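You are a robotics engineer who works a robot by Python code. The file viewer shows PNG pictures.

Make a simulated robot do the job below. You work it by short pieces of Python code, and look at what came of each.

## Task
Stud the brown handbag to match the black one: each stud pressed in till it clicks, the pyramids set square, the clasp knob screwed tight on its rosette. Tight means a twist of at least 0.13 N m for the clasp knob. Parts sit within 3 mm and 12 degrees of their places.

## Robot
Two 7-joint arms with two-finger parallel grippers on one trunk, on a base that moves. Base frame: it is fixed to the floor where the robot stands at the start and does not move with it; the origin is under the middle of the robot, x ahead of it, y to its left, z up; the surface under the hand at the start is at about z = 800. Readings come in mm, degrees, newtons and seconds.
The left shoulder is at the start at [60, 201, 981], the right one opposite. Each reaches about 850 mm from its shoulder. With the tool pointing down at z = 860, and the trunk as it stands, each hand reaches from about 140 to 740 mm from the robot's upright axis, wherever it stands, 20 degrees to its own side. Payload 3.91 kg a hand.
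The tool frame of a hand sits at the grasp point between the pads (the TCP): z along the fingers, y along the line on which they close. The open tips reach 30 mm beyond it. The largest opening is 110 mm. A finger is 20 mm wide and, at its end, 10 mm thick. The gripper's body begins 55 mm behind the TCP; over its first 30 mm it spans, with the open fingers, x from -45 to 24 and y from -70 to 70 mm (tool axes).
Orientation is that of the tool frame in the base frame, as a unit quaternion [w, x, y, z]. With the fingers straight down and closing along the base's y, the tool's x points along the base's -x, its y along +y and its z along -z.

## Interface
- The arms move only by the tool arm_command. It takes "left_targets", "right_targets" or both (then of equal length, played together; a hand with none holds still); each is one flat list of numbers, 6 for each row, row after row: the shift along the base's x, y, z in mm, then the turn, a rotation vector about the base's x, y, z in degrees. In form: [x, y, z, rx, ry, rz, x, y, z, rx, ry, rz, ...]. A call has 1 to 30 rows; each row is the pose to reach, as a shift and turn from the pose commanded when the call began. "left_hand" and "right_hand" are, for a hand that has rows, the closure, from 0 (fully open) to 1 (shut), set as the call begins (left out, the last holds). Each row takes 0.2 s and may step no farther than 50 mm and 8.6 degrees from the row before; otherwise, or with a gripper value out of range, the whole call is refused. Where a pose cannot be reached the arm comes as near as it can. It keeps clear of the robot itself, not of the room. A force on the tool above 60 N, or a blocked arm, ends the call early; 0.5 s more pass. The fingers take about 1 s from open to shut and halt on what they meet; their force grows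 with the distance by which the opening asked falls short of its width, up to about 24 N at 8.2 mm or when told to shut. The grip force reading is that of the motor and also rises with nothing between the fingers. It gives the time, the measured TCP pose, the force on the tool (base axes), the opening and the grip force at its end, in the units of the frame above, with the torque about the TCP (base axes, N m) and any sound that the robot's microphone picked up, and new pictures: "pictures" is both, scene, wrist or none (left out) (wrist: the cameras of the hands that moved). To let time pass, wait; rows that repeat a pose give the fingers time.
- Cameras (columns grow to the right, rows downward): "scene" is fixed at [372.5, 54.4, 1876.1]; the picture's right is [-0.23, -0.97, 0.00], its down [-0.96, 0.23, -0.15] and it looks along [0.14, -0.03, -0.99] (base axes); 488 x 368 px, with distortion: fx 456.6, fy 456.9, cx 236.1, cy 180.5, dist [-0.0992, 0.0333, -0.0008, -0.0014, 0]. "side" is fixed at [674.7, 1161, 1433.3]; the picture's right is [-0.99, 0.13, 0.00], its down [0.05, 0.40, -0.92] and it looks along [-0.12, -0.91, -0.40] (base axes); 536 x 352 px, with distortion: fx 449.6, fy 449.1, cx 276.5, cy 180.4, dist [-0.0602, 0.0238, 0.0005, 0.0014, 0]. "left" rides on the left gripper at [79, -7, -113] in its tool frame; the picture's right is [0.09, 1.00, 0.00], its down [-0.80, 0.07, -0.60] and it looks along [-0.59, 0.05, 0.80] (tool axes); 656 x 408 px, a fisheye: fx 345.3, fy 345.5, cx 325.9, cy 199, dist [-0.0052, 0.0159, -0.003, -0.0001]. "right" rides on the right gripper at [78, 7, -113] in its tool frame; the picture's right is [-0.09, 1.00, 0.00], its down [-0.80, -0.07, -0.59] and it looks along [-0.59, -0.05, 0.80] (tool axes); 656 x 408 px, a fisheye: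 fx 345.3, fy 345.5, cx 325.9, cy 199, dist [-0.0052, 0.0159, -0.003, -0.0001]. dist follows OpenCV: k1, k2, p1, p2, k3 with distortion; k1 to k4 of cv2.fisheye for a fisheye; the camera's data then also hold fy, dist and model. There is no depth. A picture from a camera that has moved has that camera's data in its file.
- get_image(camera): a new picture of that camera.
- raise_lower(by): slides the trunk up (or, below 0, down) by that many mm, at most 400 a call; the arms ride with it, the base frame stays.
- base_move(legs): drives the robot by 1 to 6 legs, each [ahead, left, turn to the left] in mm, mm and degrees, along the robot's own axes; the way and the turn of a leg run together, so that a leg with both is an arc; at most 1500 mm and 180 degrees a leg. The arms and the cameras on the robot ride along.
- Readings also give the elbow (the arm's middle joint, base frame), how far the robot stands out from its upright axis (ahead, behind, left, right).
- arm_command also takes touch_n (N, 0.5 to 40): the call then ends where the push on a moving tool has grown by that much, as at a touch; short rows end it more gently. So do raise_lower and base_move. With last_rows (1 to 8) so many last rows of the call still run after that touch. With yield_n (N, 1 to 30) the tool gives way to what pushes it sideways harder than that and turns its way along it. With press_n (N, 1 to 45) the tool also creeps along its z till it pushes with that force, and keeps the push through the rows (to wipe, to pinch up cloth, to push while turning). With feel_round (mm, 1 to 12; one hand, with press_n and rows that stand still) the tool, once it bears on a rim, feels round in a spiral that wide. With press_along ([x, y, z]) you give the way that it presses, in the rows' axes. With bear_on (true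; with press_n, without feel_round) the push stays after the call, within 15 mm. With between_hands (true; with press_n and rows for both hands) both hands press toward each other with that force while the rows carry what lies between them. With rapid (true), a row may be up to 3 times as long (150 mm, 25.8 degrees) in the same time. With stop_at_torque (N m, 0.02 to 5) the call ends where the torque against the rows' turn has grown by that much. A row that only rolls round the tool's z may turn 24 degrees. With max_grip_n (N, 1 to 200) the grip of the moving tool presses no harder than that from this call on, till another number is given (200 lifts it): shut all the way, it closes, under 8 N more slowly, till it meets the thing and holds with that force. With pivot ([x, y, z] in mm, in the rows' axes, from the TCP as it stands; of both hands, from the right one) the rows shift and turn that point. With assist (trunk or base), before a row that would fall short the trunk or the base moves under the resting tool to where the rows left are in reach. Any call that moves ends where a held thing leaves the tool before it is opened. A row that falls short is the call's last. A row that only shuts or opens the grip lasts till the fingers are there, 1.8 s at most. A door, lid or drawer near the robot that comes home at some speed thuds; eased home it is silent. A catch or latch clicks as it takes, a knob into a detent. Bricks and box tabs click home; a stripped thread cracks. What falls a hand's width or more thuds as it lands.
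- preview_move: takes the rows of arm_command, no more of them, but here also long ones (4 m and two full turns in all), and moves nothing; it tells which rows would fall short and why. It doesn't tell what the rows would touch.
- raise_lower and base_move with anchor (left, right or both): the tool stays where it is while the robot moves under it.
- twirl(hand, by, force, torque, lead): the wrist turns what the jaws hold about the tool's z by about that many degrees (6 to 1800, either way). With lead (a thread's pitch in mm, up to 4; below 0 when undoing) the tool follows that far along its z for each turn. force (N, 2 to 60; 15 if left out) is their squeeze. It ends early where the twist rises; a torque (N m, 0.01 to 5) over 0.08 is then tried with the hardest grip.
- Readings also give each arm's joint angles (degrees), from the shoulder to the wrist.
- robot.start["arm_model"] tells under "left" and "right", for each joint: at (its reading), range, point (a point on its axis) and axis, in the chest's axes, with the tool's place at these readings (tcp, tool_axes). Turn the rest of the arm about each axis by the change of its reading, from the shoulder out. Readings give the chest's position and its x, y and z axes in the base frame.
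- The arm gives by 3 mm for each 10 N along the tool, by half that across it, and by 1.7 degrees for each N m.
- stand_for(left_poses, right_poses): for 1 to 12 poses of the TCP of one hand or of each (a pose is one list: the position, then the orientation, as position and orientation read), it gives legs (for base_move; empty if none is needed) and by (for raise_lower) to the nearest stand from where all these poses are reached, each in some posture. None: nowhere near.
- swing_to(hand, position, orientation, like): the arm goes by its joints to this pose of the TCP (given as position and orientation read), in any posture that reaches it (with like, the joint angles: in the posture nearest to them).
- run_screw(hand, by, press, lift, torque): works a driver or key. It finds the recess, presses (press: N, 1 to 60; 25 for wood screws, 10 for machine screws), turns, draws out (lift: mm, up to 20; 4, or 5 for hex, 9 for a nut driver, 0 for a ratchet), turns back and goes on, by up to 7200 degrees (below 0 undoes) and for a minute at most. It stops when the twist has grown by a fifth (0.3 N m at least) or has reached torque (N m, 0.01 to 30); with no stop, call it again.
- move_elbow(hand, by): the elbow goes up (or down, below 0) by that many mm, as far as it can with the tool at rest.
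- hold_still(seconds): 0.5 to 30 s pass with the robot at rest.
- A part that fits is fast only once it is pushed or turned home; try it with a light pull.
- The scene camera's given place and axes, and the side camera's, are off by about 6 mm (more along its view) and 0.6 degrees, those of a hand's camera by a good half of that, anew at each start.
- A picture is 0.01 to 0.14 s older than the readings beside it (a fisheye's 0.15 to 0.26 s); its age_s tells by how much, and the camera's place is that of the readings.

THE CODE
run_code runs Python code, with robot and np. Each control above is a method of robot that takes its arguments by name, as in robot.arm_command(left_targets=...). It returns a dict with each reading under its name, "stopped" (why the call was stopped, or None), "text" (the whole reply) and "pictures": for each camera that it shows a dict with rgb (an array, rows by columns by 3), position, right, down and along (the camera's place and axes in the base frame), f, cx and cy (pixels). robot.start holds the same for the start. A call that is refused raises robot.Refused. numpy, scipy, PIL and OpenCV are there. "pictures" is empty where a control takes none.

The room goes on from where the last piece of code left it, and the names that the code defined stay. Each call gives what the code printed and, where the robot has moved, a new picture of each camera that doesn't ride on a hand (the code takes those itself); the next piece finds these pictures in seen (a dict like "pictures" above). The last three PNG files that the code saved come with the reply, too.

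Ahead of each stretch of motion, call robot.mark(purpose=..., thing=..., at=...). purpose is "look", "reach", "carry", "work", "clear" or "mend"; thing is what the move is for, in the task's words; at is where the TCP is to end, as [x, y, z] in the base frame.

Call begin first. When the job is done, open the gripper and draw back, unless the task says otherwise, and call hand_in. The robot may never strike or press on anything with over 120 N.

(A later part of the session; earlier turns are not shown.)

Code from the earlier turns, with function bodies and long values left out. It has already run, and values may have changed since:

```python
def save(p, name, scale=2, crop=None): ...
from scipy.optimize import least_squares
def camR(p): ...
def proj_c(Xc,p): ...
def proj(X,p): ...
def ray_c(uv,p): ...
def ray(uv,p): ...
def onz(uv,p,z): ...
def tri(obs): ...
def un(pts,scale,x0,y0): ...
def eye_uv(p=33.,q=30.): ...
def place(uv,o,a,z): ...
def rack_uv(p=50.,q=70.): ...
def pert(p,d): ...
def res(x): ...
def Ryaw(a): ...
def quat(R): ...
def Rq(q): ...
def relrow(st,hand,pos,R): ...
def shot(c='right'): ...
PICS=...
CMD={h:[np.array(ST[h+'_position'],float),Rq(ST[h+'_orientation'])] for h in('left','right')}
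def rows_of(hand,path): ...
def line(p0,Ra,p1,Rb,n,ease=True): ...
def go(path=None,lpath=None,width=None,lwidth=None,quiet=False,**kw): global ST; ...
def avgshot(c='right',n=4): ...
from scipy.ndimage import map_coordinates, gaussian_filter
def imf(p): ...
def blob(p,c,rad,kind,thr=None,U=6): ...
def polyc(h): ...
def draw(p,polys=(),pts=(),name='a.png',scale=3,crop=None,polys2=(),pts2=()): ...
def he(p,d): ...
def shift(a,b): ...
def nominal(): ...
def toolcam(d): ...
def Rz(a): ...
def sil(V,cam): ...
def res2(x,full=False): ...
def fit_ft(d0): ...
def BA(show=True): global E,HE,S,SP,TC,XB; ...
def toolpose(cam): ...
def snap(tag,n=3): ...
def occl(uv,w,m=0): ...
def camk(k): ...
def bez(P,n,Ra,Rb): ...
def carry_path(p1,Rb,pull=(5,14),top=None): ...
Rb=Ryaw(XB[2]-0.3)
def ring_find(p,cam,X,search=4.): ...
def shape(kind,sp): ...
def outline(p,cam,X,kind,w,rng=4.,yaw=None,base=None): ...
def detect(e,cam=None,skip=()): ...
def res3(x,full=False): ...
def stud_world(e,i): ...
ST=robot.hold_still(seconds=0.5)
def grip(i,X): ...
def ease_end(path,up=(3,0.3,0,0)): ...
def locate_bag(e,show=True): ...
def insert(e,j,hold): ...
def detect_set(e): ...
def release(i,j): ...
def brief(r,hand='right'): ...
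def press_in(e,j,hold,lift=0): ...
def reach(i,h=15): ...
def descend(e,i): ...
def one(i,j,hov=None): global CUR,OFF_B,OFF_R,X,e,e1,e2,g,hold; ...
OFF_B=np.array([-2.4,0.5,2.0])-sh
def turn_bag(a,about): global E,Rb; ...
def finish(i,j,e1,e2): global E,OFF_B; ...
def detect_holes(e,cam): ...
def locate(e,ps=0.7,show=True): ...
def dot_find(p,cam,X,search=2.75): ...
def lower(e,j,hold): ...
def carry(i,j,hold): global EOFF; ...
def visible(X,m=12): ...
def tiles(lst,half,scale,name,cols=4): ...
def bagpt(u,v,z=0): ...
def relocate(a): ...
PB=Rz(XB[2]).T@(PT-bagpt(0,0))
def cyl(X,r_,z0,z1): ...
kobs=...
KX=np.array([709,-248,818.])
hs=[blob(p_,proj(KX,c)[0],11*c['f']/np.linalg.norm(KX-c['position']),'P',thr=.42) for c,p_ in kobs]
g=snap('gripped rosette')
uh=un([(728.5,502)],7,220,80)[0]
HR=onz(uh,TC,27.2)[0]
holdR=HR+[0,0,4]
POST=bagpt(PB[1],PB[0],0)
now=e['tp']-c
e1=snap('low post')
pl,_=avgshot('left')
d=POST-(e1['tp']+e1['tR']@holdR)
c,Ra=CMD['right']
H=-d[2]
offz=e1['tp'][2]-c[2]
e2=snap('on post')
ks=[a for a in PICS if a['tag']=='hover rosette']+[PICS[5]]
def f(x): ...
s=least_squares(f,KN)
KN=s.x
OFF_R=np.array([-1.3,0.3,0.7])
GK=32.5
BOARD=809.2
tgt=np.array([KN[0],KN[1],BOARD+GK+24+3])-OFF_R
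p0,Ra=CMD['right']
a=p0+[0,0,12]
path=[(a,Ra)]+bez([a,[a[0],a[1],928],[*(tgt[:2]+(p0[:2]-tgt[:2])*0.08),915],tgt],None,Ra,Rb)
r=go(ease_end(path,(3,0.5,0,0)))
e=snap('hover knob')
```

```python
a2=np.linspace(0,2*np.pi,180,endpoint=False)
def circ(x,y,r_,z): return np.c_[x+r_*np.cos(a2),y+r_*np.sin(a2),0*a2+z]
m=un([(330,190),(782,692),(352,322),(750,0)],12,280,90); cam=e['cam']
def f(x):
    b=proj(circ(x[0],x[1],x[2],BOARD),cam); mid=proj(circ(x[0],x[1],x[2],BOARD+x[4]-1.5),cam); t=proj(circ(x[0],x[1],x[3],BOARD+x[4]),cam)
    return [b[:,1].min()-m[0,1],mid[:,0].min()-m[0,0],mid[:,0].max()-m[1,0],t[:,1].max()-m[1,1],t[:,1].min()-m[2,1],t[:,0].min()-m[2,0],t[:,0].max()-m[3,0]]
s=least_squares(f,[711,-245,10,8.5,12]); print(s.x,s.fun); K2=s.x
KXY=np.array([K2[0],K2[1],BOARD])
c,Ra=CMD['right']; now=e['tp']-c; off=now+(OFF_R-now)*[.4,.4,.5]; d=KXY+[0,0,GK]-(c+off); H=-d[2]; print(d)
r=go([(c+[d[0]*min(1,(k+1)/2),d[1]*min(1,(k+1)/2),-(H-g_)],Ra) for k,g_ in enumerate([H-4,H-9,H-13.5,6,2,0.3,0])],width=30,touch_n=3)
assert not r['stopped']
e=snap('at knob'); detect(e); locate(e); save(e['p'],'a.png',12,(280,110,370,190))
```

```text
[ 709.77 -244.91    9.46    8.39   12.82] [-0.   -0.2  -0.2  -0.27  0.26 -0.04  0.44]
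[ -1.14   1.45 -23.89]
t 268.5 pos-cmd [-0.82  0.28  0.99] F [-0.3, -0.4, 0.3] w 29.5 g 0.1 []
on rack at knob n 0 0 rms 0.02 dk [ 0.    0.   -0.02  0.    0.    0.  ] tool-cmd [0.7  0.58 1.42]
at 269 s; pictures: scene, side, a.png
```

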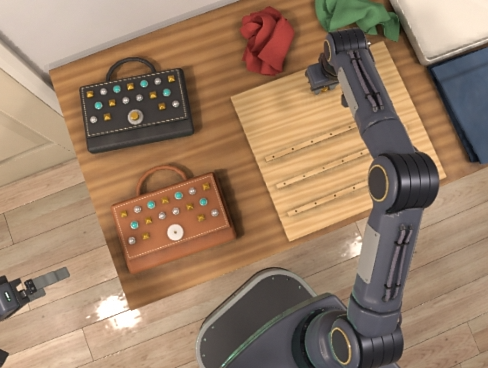

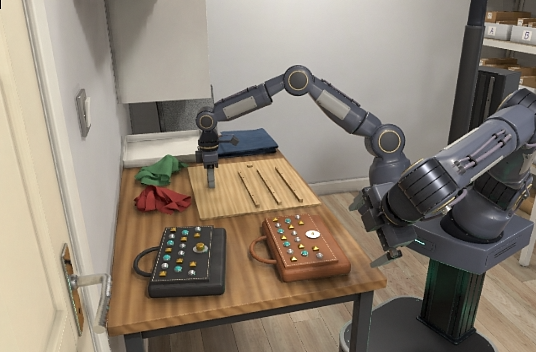

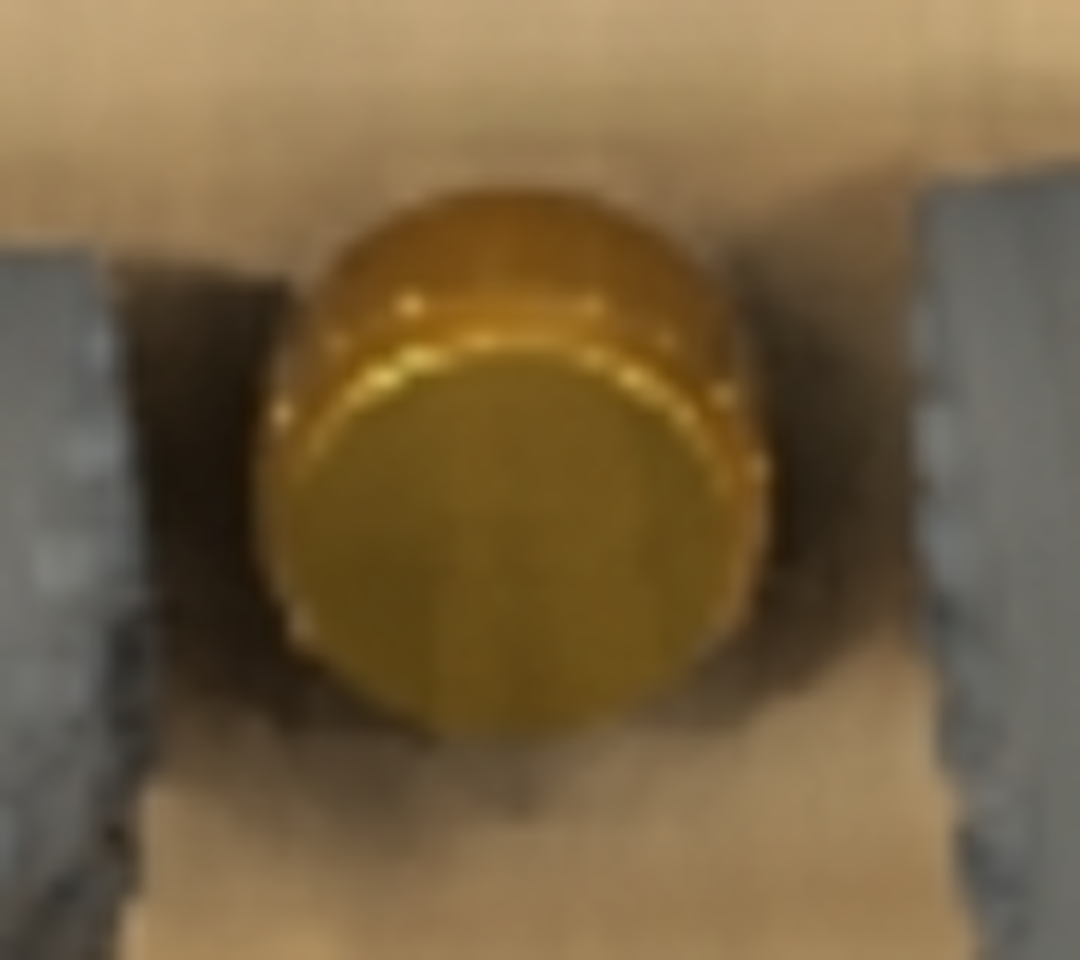

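```python
def knob_in_tool(m,zb,free=False):
    def f(x):
        z=x[4] if free else zb
        b=proj(circ(x[0],x[1],9.46,z),TC); mid=proj(circ(x[0],x[1],9.46,z-x[3]+1.5),TC); t=proj(circ(x[0],x[1],x[2],z-x[3]),TC)
        return [b[:,1].min()-m[0,1],mid[:,0].min()-m[0,0],mid[:,0].max()-m[1,0],t[:,1].max()-m[1,1],t[:,1].min()-m[2,1],(x[3]-12.3)/1,(x[2]-8.3)/.3,(x[4]-zb)/.7]
    s=least_squares(f,[0,0,8.3,12.5,zb]); return s.x,s.fun
print(e['tp'][2]-BOARD)
m=un([(258,184),(770,745),(0,347)],12,280,110); print(knob_in_tool(m,32.9)); print(knob_in_tool(m,32.9,True))
```

```text
33.329324711120535
(array([ 0.31, -0.39,  8.35, 12.24, 32.9 ]), array([-0.13,  0.14, -0.14, -0.08,  0.19, -0.06,  0.16,  0.  ]))
(array([ 0.32, -0.39,  8.35, 12.24, 32.88]), array([-0.13,  0.14, -0.14, -0.08,  0.18, -0.06,  0.16, -0.03]))
at 269 s; pictures: none, as the robot has not moved
```

```python
r=go([tuple(CMD['right'])],width=0); assert 16<r['right_width']<21
g=snap('gripped knob')
holdK=np.array([0.3,0,32.9]); OFF_B=np.array([0.7,0.5,0.9])
robot.mark(purpose='carry',thing='clasp knob',at=list(map(float,POST+[0,0,42])))
tgt=POST+[0,0,38]-Rb@holdK-OFF_B
path=carry_path(tgt+[0,0,3],Rb,pull=(5,18),top=930); print(np.array([q for q,_ in path])[[0,1,2,3,4,5,-2,-1]])
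r=go(ease_end(path,(3,0.5,0,0)))
e=snap('hover knob post'); detect(e); locate_bag(e,False); detect_set(e); locate_bag(e)
draw(e['p'],list(e['ps'].values()),[proj(POST+[0,0,10.2],e['cam'])[0]],'a.png',3,(0,0,656,290))
save(g['p'],'b.png',12,(280,110,370,190)); save(e['p'],'c.png',12,(280,90,370,190))
```

```text
t 269.3 pos-cmd [-0.72  0.38  0.79] F [-0.9, 0.5, 0.2] w 18.3 g 24.0 []
[[ 711.12 -246.08  846.11]
 [ 711.12 -246.08  859.11]
 [ 707.07 -239.46  876.75]
 [ 695.75 -220.97  891.23]
 [ 680.32 -195.76  901.8 ]
 [ 661.66 -165.26  909.93]
 [ 459.48  165.04  920.4 ]
 [ 449.81  180.84  917.54]]
t 274.2 pos-cmd [-1.71  2.16  0.06] F [-0.1, 0.3, -0.1] w 18.2 g 24.5 []
on bag hover knob post n 0 6 rms 0.51 dk [ 1.6   1.27 -0.47  0.02  0.   -0.06] tool-cmd [0.35 2.1  1.56] tilt [ 0.02  0.15 -0.07]
at 274 s; pictures: scene, side, a.png, b.png, c.png
```

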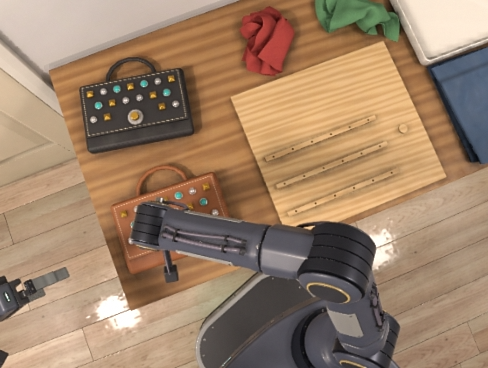

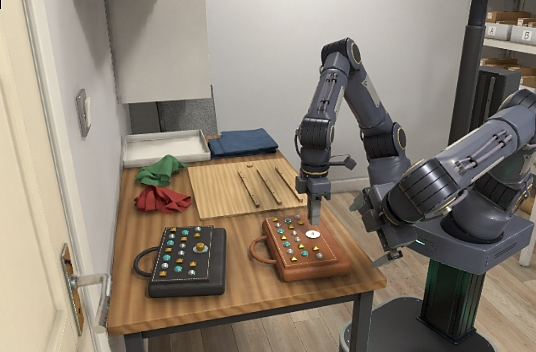

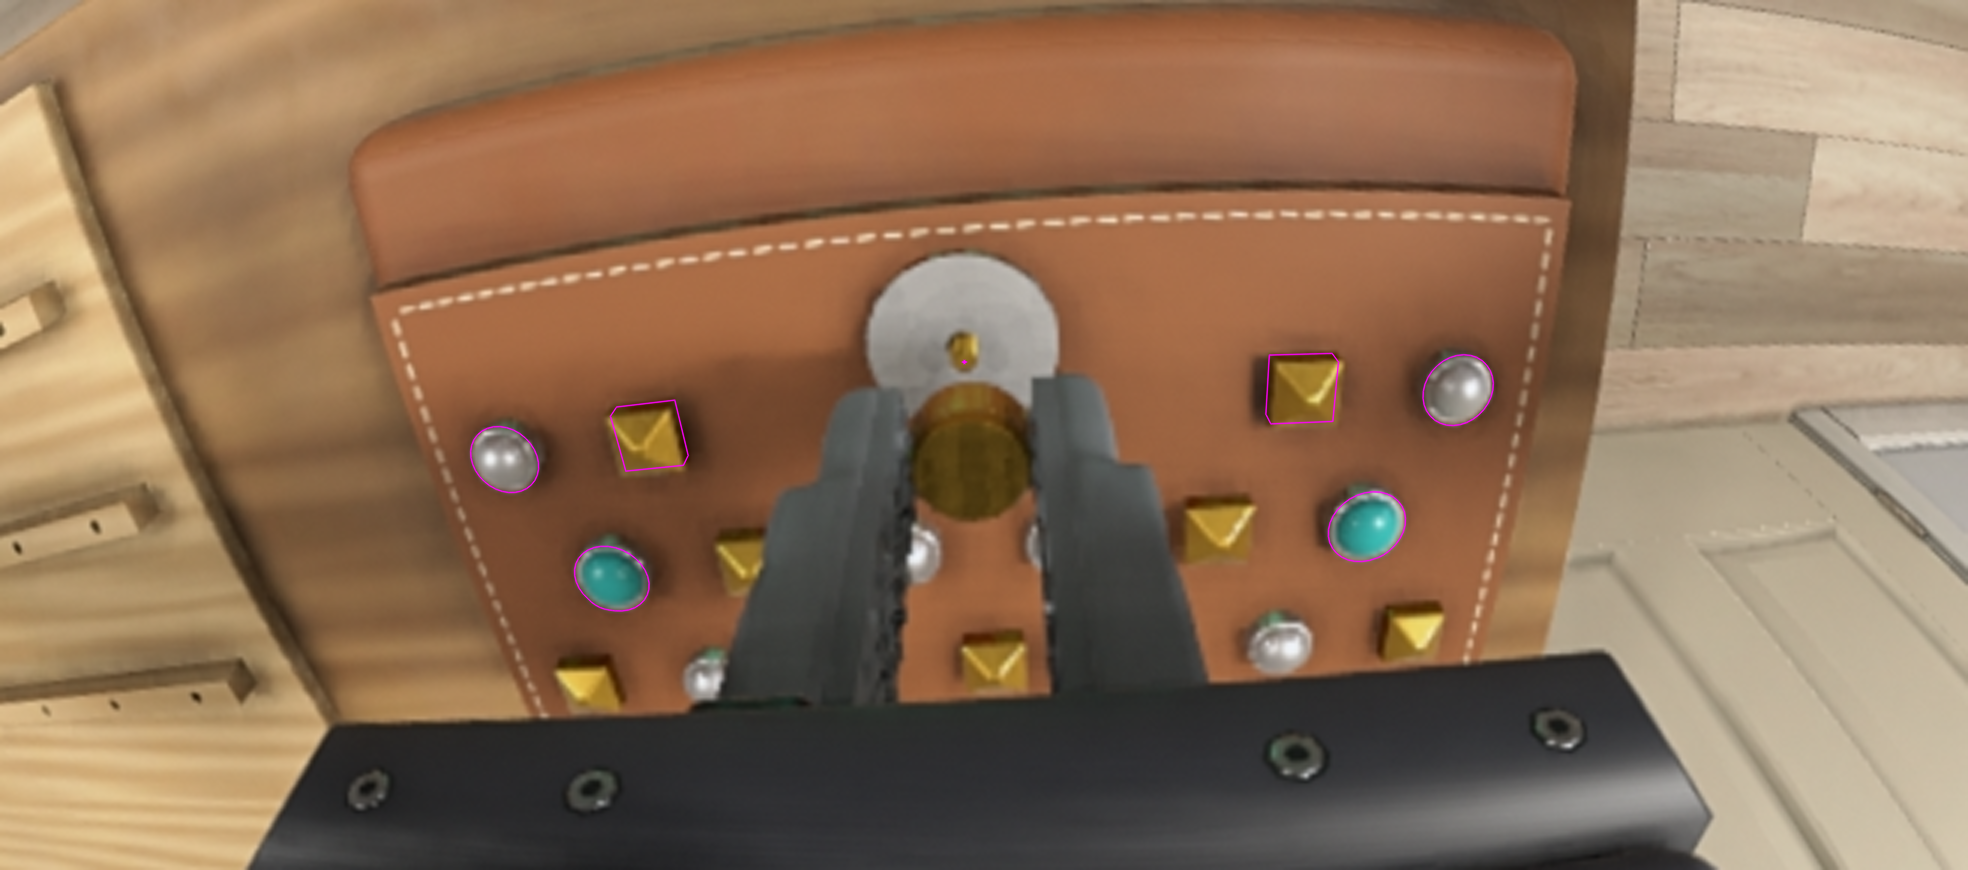

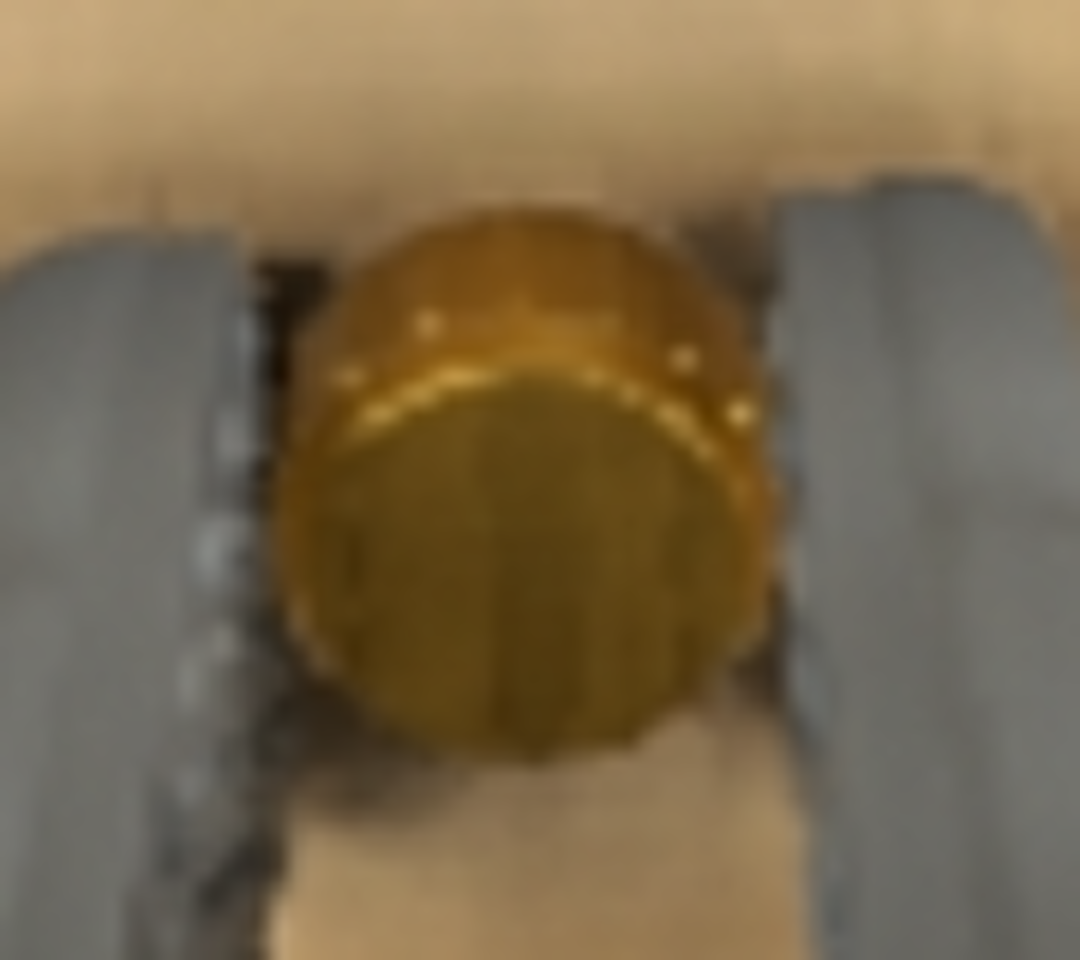

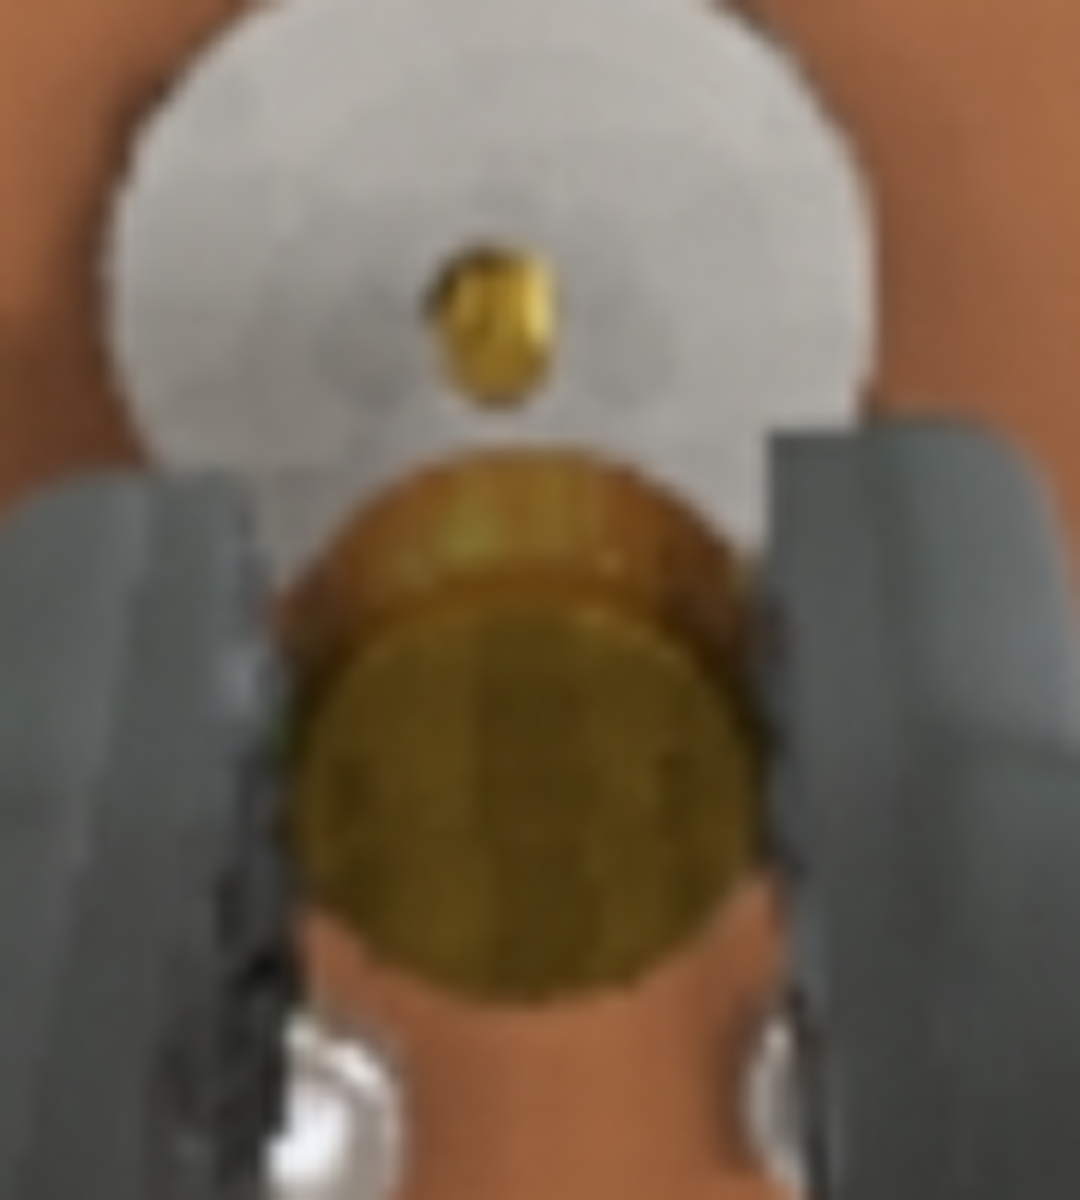

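```python
m=un([(273,206),(785,766),(0,371)],12,280,110); kx,_=knob_in_tool(m,32.9); print(kx,_); holdK=np.array([kx[0],0,32.9])
pt=onz(un([(499,367)],12,280,90),e['cam'],POST[2]+10.2)[0]; print('post offset',pt-POST); PO=pt.copy()
c,Ra=CMD['right']; now=e['tp']-c; off=now+(OFF_B-now)*[.6,.6,.6]
d=PO+[0,0,4.3]-e['tR']@holdK-(c+off); H=-d[2]; print(d)
r=go([(c+[d[0]*min(1,(k+1)/2),d[1]*min(1,(k+1)/2),-(H-g_)],Ra) for k,g_ in enumerate([H-4,H-9,H-13.5,5.5,1.6,0.2,0,0])],touch_n=2); assert not r['stopped']
e1=snap('low knob'); detect(e1); locate_bag(e1,False); detect_set(e1); locate_bag(e1)
d=PO-(e1['tp']+e1['tR']@holdK); print('post tip - knob',d)
# cross-check on the rosette's rim
def rim(e,X,r_=18.1):
    P=circ(X[0],X[1],r_,X[2])[::3]; uv=proj(P,e['cam']); c0=proj(X,e['cam'])[0]; N=uv-c0; N/=np.linalg.norm(N,axis=1)[:,None]
    im=imf(e['p']); ratio=np.log((im[...,2]+8)/(im[...,0]+8)); ss=np.arange(-4,4.01,.25); out=[]
    for u,n in zip(uv,N):
        if occl(u,e['w'],3) or abs(u[0]-324)<24 and u[1]>120: continue
        pr=map_coordinates(ratio,(u+ss[:,None]*n).T[::-1],order=1); gr=np.maximum(-np.gradient(pr),0)**2; out.append(u+n*(gr*ss).sum()/gr.sum())
    W=onz(np.array(out),e['cam'],X[2]); s=least_squares(lambda x:np.hypot(W[:,0]-x[0],W[:,1]-x[1])-r_,X[:2],loss='soft_l1',f_scale=.2); return s.x-X[:2],len(out)
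print('rim',rim(e,POST+[0,0,4]),rim(e1,POST+[0,0,4]))
save(e1['p'],'a.png',7,(220,70,430,220))
```

```text
[-0.67  0.09  8.34 12.26 32.9 ] [-0.12  0.2  -0.2  -0.07  0.16 -0.04  0.14  0.  ]
post offset [-0.02  0.08 10.2 ]
[ -0.76  -0.66 -23.76]
t 275.9 pos-cmd [0.25 0.92 0.12] F [-0.6, 0.4, -0.1] w 18.2 g 23.9 []
on bag low knob n 0 6 rms 0.66 dk [ 1.82  0.1   1.08  0.   -0.04 -0.  ] tool-cmd [0.87 1.41 0.47] tilt [ 0.    0.08 -0.1 ]
post tip - knob [-0.35 -0.26 -3.61]
rim (array([-1.07, -0.42]), 35) (array([-0.99, -0.3 ]), 23)
at 276 s; pictures: scene, side, a.png
```

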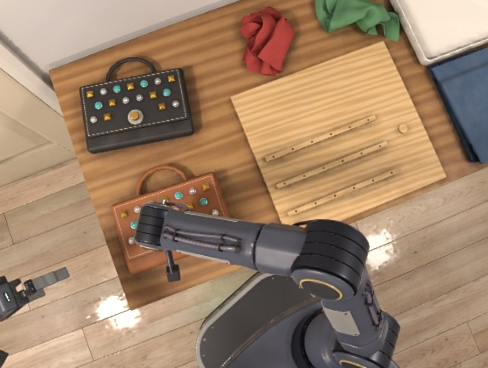

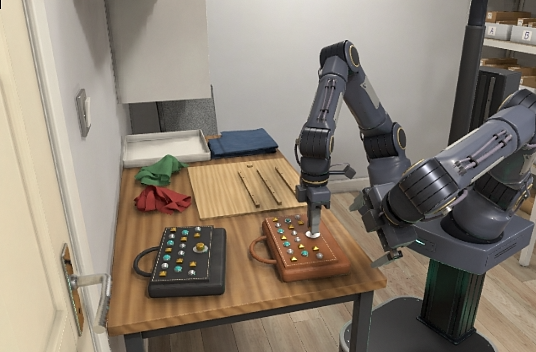

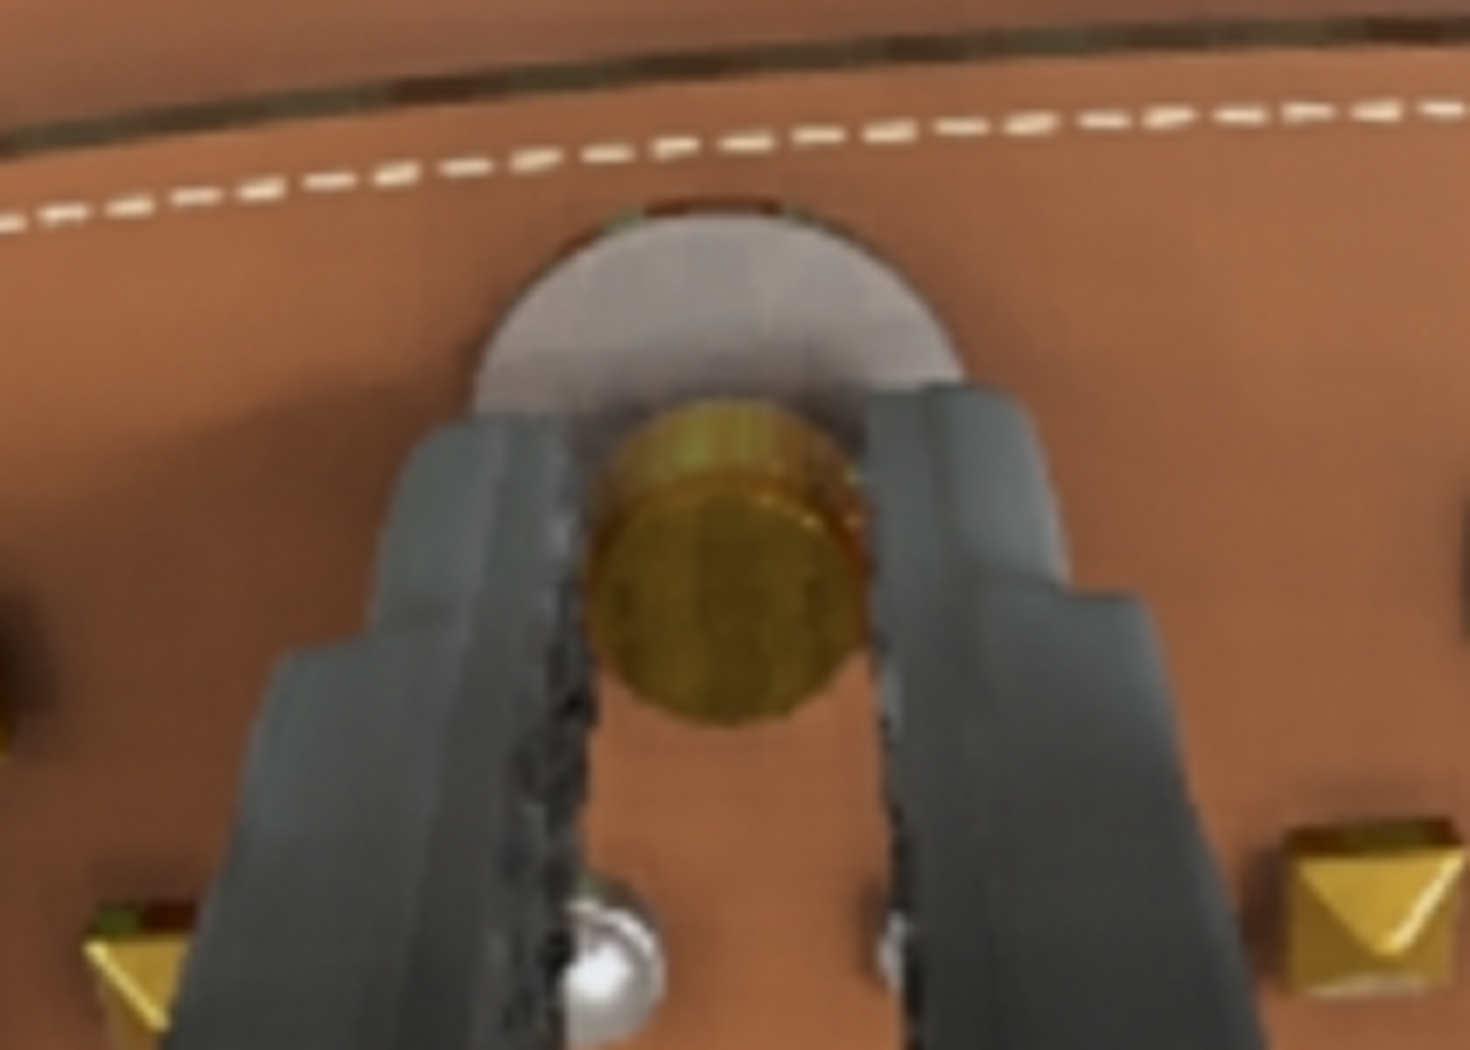

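```python
c,Ra=CMD['right']; offz=e1['tp'][2]-c[2]
r=go([(c+[d[0],d[1],-z],Ra) for z in np.arange(1.2,12.5,1.0)],touch_n=3); print(r['text'])
e2=snap('knob on post'); detect(e2); locate_bag(e2,False); detect_set(e2); locate_bag(e2)
print('knob base - post tip',(e2['tp']+e2['tR']@holdK)-PO,'rim',rim(e2,POST+[0,0,4]))
if r['stopped']: CMD['right'][0][2]=e2['tp'][2]-offz
save(e2['p'],'a.png',7,(220,70,430,220))
```

```text
t 278.4 pos-cmd [-0.    1.48  5.62] F [-0.3, -0.1, -0.8] w 18.2 g 24.3 ['stopped in row 10 (right hand): the force on the tool changed by as mu']
time: 278.4
left_position: [394.4, 440.4, 1000.4]
left_orientation: [0.046, -0.123, 0.925, -0.357]
left_wrist_force: [-0.4, -0.6, -0.5]
left_torque: [0.01, 0.01, -0.01]
left_width: 110.2
left_finger_force: 0.0
left_joint angles: [9.0, 40.5, 3.2, 58.0, 17.8, 92.9, -18.4]
left_elbow: [94.0, 412.2, 1209.7]
right_position: [448.7, 181.4, 884.2]
right_orientation: [-0.002, -0.044, 0.999, 0.001]
right_wrist_force: [-0.3, -0.1, -0.8]
right_torque: [0.0, 0.01, 0.02]
right_width: 18.2
right_finger_force: 24.3
right_joint angles: [-21.2, 40.6, 2.8, 90.4, -23.4, 59.5, 60.2]
right_elbow: [335.2, -67.3, 1246.2]
right joints allow a turn about the tool's z of: [170.0, -260.0]
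trunk travel left (down, up): [-423.0, 167.0]
robot x, y, heading: [-0.3, -0.2, 27.9]
stands out: [634.0, 287.0, 391.0, 292.0]
chest position: [1.0, 2.0, 978.4]
chest axes: [[0.8835, 0.4684, -0.0024], [-0.4684, 0.8835, -0.0006], [0.0018, 0.0017, 1.0]]
stopped in row 10 (right hand): the force on the tool changed by as much as was asked; the commanded pose now lies on the row's line, as far along as the tool got
on bag knob on post n 0 3 rms 0.71 dk [ 2.83  1.24  0.42  0.02 -0.02 -0.04] tool-cmd [1.07 1.08 5.  ] tilt [ 0.07  0.16 -0.01]
knob base - post tip [ 0.15 -0.3  -4.07] rim (array([-1.01, -0.5 ]), 18)
at 278 s; pictures: scene, side, a.png
```

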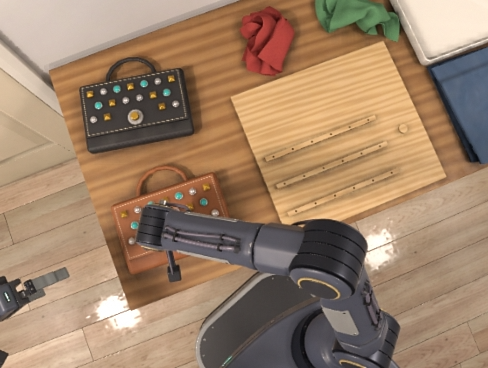

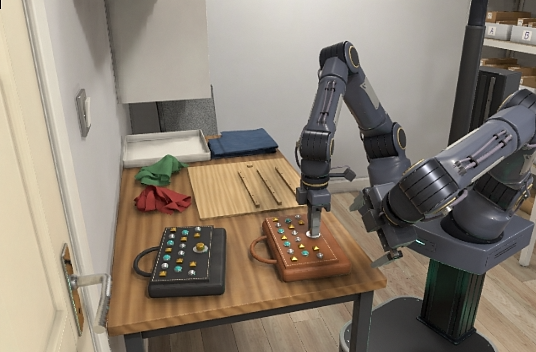

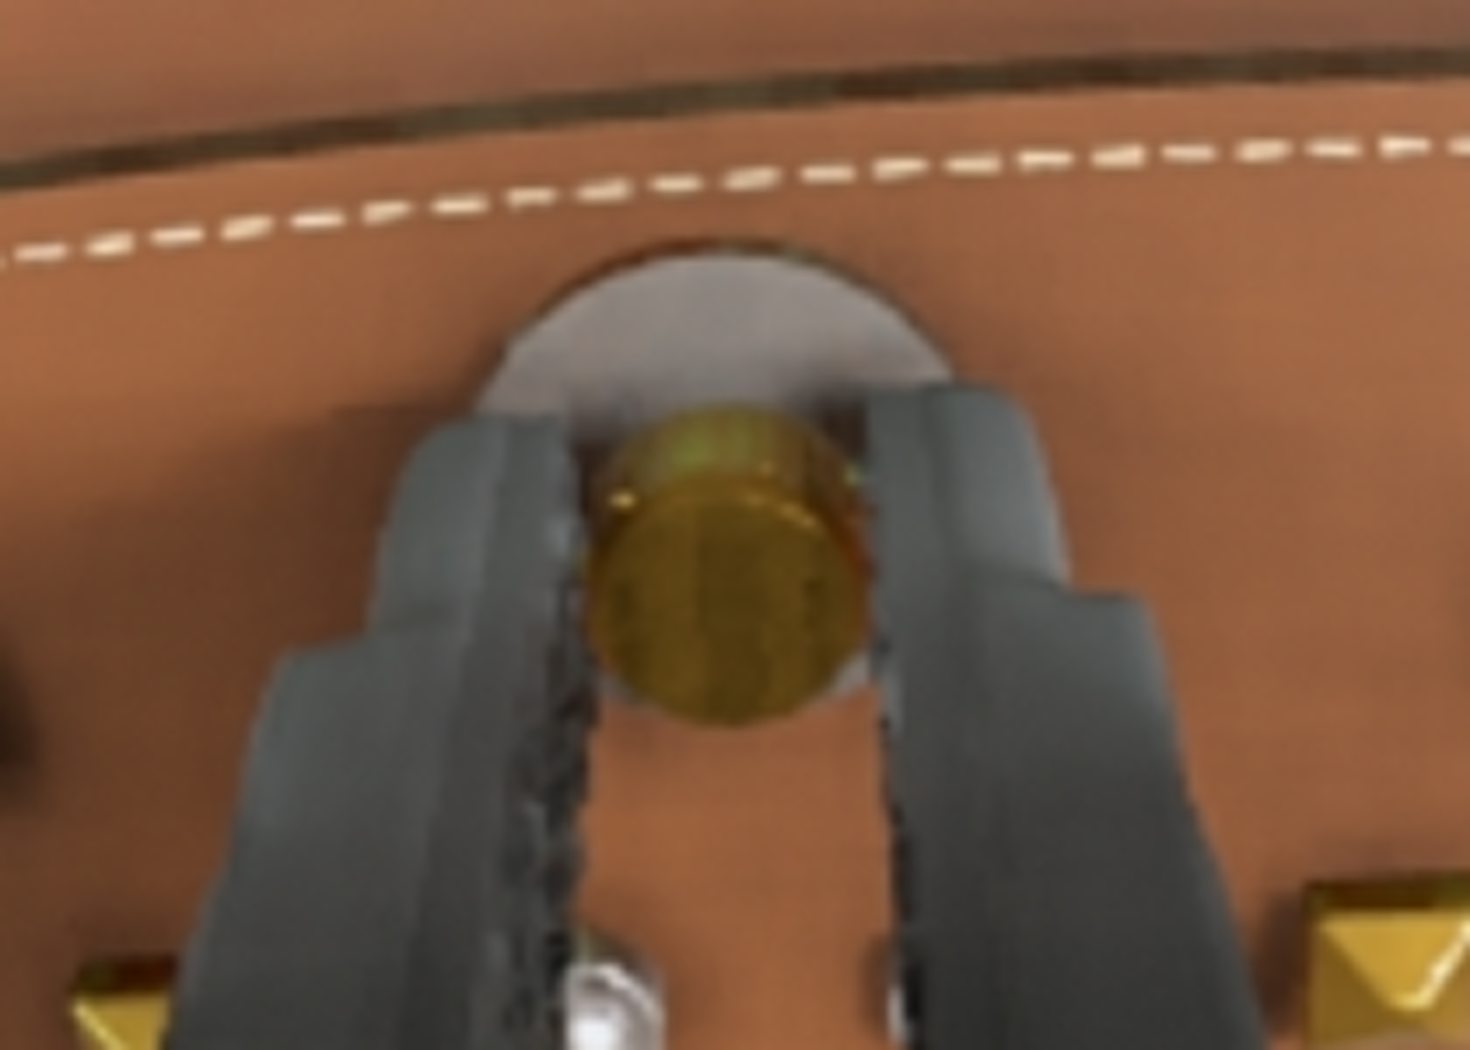

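```python
robot.mark(purpose='work',thing='clasp knob',at=list(map(float,POST+[0,0,37])))
pl0,_=avgshot('left')
r=robot.twirl(hand='right',by=360,force=12,lead=0.8); ST=r; print(r['text'])
CMD['right']=[np.array(r['right_position']),Rq(r['right_orientation'])]
e3=snap('twirl 1'); save(e3['p'],'a.png',2); save(e3['p'],'b.png',7,(220,70,430,220))
```

```text
time: 304.0
left_position: [394.5, 440.5, 1000.3]
left_orientation: [0.046, -0.123, 0.925, -0.357]
left_wrist_force: [-0.8, -0.2, 0.4]
left_mean force: [0.05, 0.16, -0.18]
left_torque: [0.02, -0.04, 0.02]
left_width: 110.2
left_finger_force: 0.0
left_joint angles: [9.0, 40.6, 3.2, 58.0, 17.8, 92.9, -18.4]
left_elbow: [94.0, 412.2, 1209.7]
right_position: [449.2, 180.9, 883.8]
right_orientation: [0.001, -0.047, 0.999, 0.0]
right_wrist_force: [0.4, 0.3, 0.5]
right_mean force: [-0.48, 0.05, -0.39]
right_torque: [0.04, 0.05, 0.0]
right_width: 29.5
right_finger_force: 0.1
right_joint angles: [-35.2, 41.8, -17.7, 90.5, -8.6, 56.6, 48.9]
right_elbow: [293.5, -31.5, 1259.7]
trunk travel left (down, up): [-423.0, 167.0]
robot x, y, heading: [-0.3, -0.2, 27.9]
stands out: [634.0, 287.0, 391.0, 297.0]
chest position: [0.9, 2.1, 978.4]
chest axes: [[0.8835, 0.4684, -0.0024], [-0.4684, 0.8835, -0.0007], [0.0018, 0.0017, 1.0]]
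fingers rolled: 360.0
strokes: 4
at 304 s; pictures: scene, side, a.png, b.png
```

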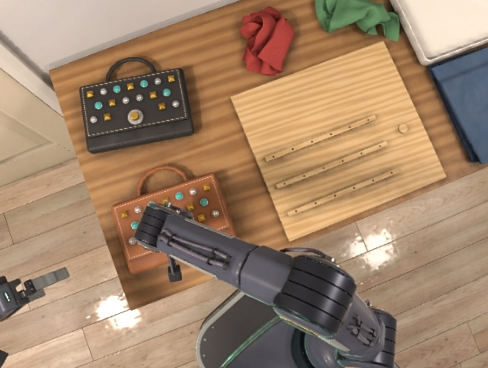

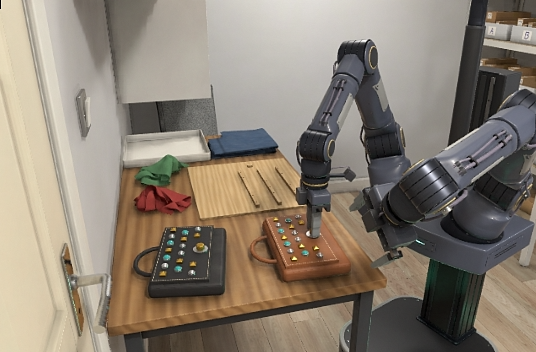

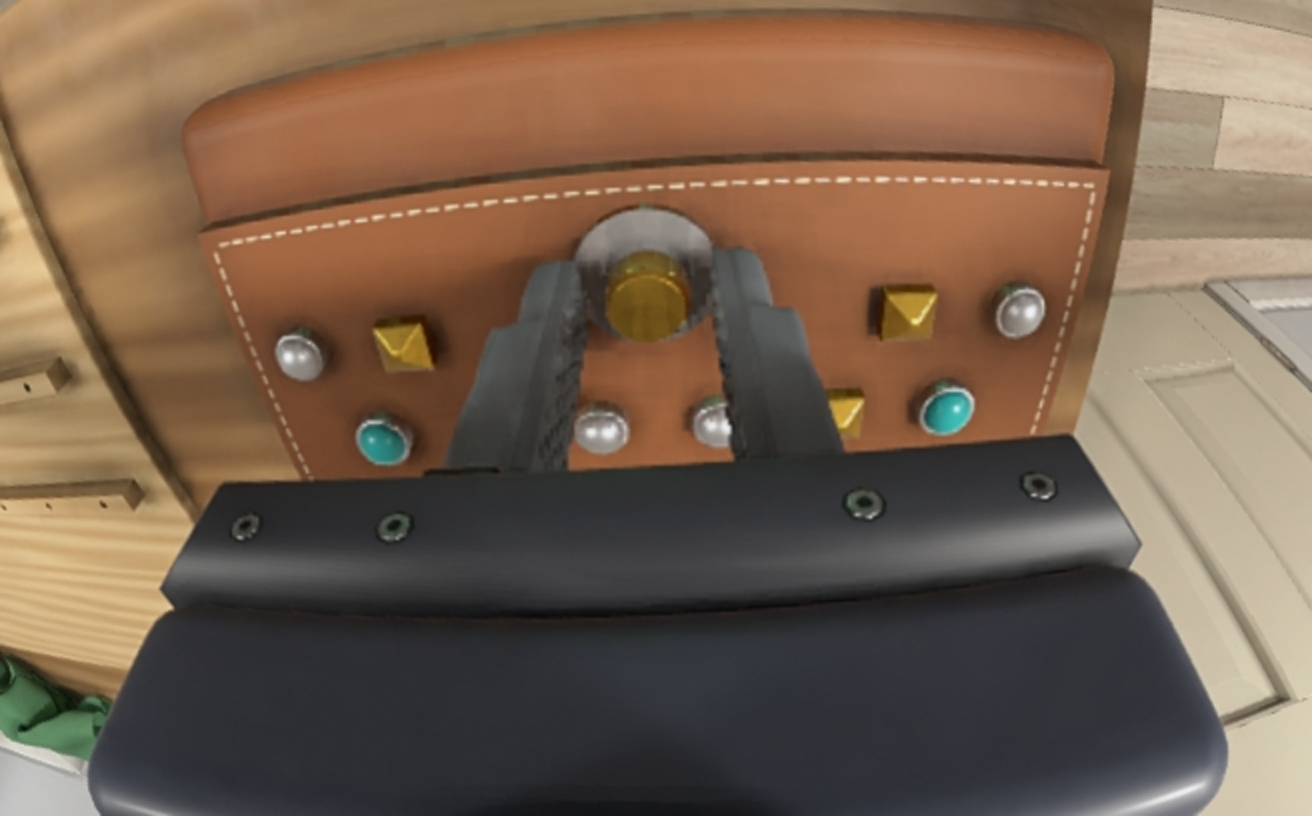

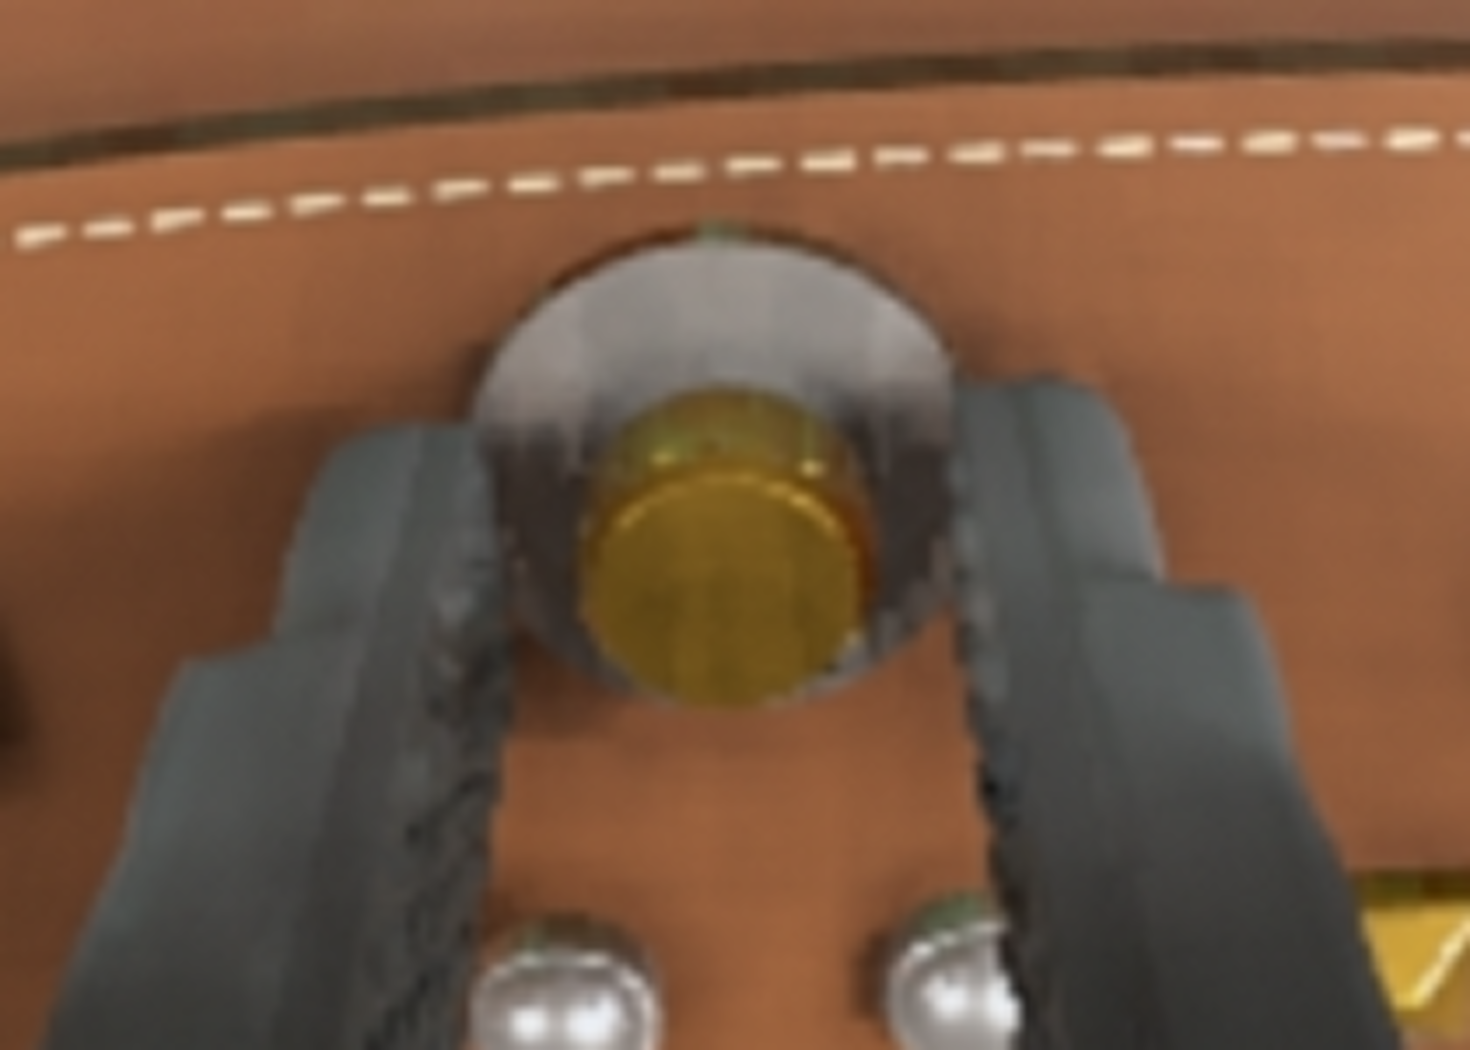

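```python
def edge_rows(e,cols,r0,r1,sign):
    im=imf(e['p']); lum=np.log((im[...,2]+8)/(im[...,0]+8)); ss=np.arange(r0,r1,.1); o=[]
    for c_ in cols:
        pr=map_coordinates(lum,[ss,ss*0+c_],order=3); gr=np.maximum(sign*np.gradient(pr),0)**3; o.append((gr*ss).sum()/gr.sum())
    return np.mean(o)
def knob_h(e):
    detect(e); locate_bag(e,False); detect_set(e); locate_bag(e,False); cam=e['cam']
    cu=proj(POST+[0,0,16],cam)[0][0]; cols=cu+np.arange(-3,3.1)
    def row(z,r_,far): 
        uv=proj(circ(POST[0],POST[1],r_,POST[2]+z),cam); return uv[:,1].max() if far else uv[:,1].min()
    a=row(6,9.46,0); nb=edge_rows(e,cols,a-4,a+4,-1)
    b=row(18,8.35,1); ft=edge_rows(e,cols,b-4,b+4,1)
    c_=row(4,18.1,0); rn=edge_rows(e,cols,c_-3,c_+3,1)
    print(e['tag'],'near base',round(nb,2),'far top',round(ft,2),'rosette',round(rn,2),'| vs model',np.array([nb-a,ft-b,rn-c_]),'base-ros',round(nb-rn,2),'top-ros',round(ft-rn,2),'px/mm',round(row(7,9.46,0)-a,2),round(row(19,8.35,1)-b,2),'tool z',e['tp'][2].round(2),len(e['ps']))
knob_h(e2); knob_h(e3)
pl1,_=avgshot('left'); save(np.hstack([pl0['rgb'][10:70,205:285],pl1['rgb'][10:70,205:285]]),'a.png',10)
```

```text
knob on post near base 127.87 far top 172.91 rosette 105.3 | vs model [ 2.21  0.99 -1.48] base-ros 22.57 top-ros 67.61 px/mm 0.88 1.15 tool z 884.05 6
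twirl 1 near base 125.51 far top 170.29 rosette 103.4 | vs model [ 1.22 -0.35 -1.97] base-ros 22.11 top-ros 66.9 px/mm 0.88 1.16 tool z 884.06 7
at 304 s; pictures: a.png
```

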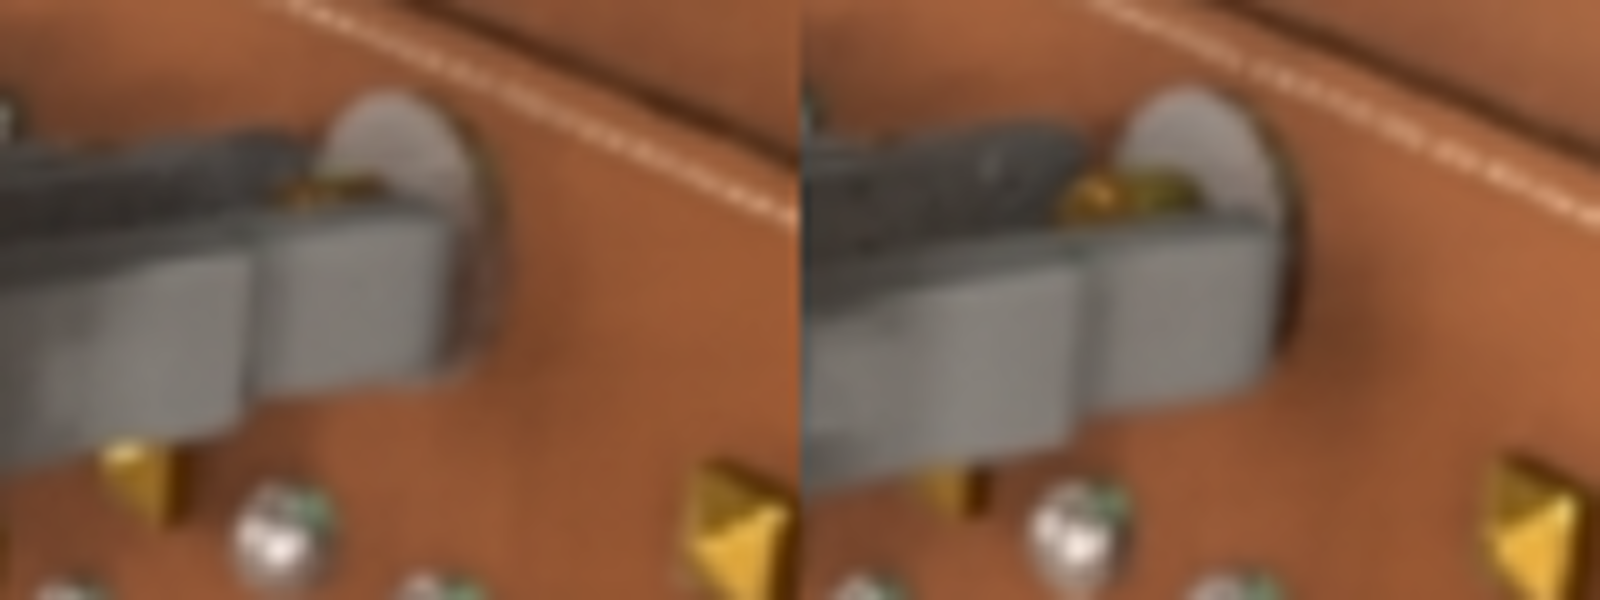

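```python
r=robot.twirl(hand='right',by=1260,force=12,lead=0.8); ST=r; print('\n'.join(l for l in r['text'].split('\n') if not l.startswith(('left','chest','stands','trunk'))))
CMD['right']=[np.array(r['right_position']),Rq(r['right_orientation'])]
e4=snap('twirl 2'); save(e4['p'],'a.png',2); save(e4['p'],'b.png',7,(220,70,430,220))
try: knob_h(e4)
except Exception as ex: print(ex)
```

```text
time: 370.2
right_position: [448.3, 181.1, 881.1]
right_orientation: [-0.004, 0.954, 0.3, -0.007]
right_wrist_force: [-0.8, -0.5, -0.5]
right_mean force: [0.12, -0.11, 0.36]
right_torque: [-0.02, -0.01, 0.02]
right_width: 29.5
right_finger_force: 0.2
right_joint angles: [-56.8, 54.6, -55.1, 90.0, 27.1, 60.8, 172.5]
right_elbow: [211.6, 53.5, 1240.5]
robot x, y, heading: [-0.3, -0.2, 27.9]
fingers rolled: 1230.0
strokes: 8
twirl 2 near base 127.3 far top 171.81 rosette 110.13 | vs model [-0.96 -3.36  0.94] base-ros 17.18 top-ros 61.69 px/mm 0.93 1.21 tool z 881.76 11
at 370 s; pictures: scene, side, a.png, b.png
```

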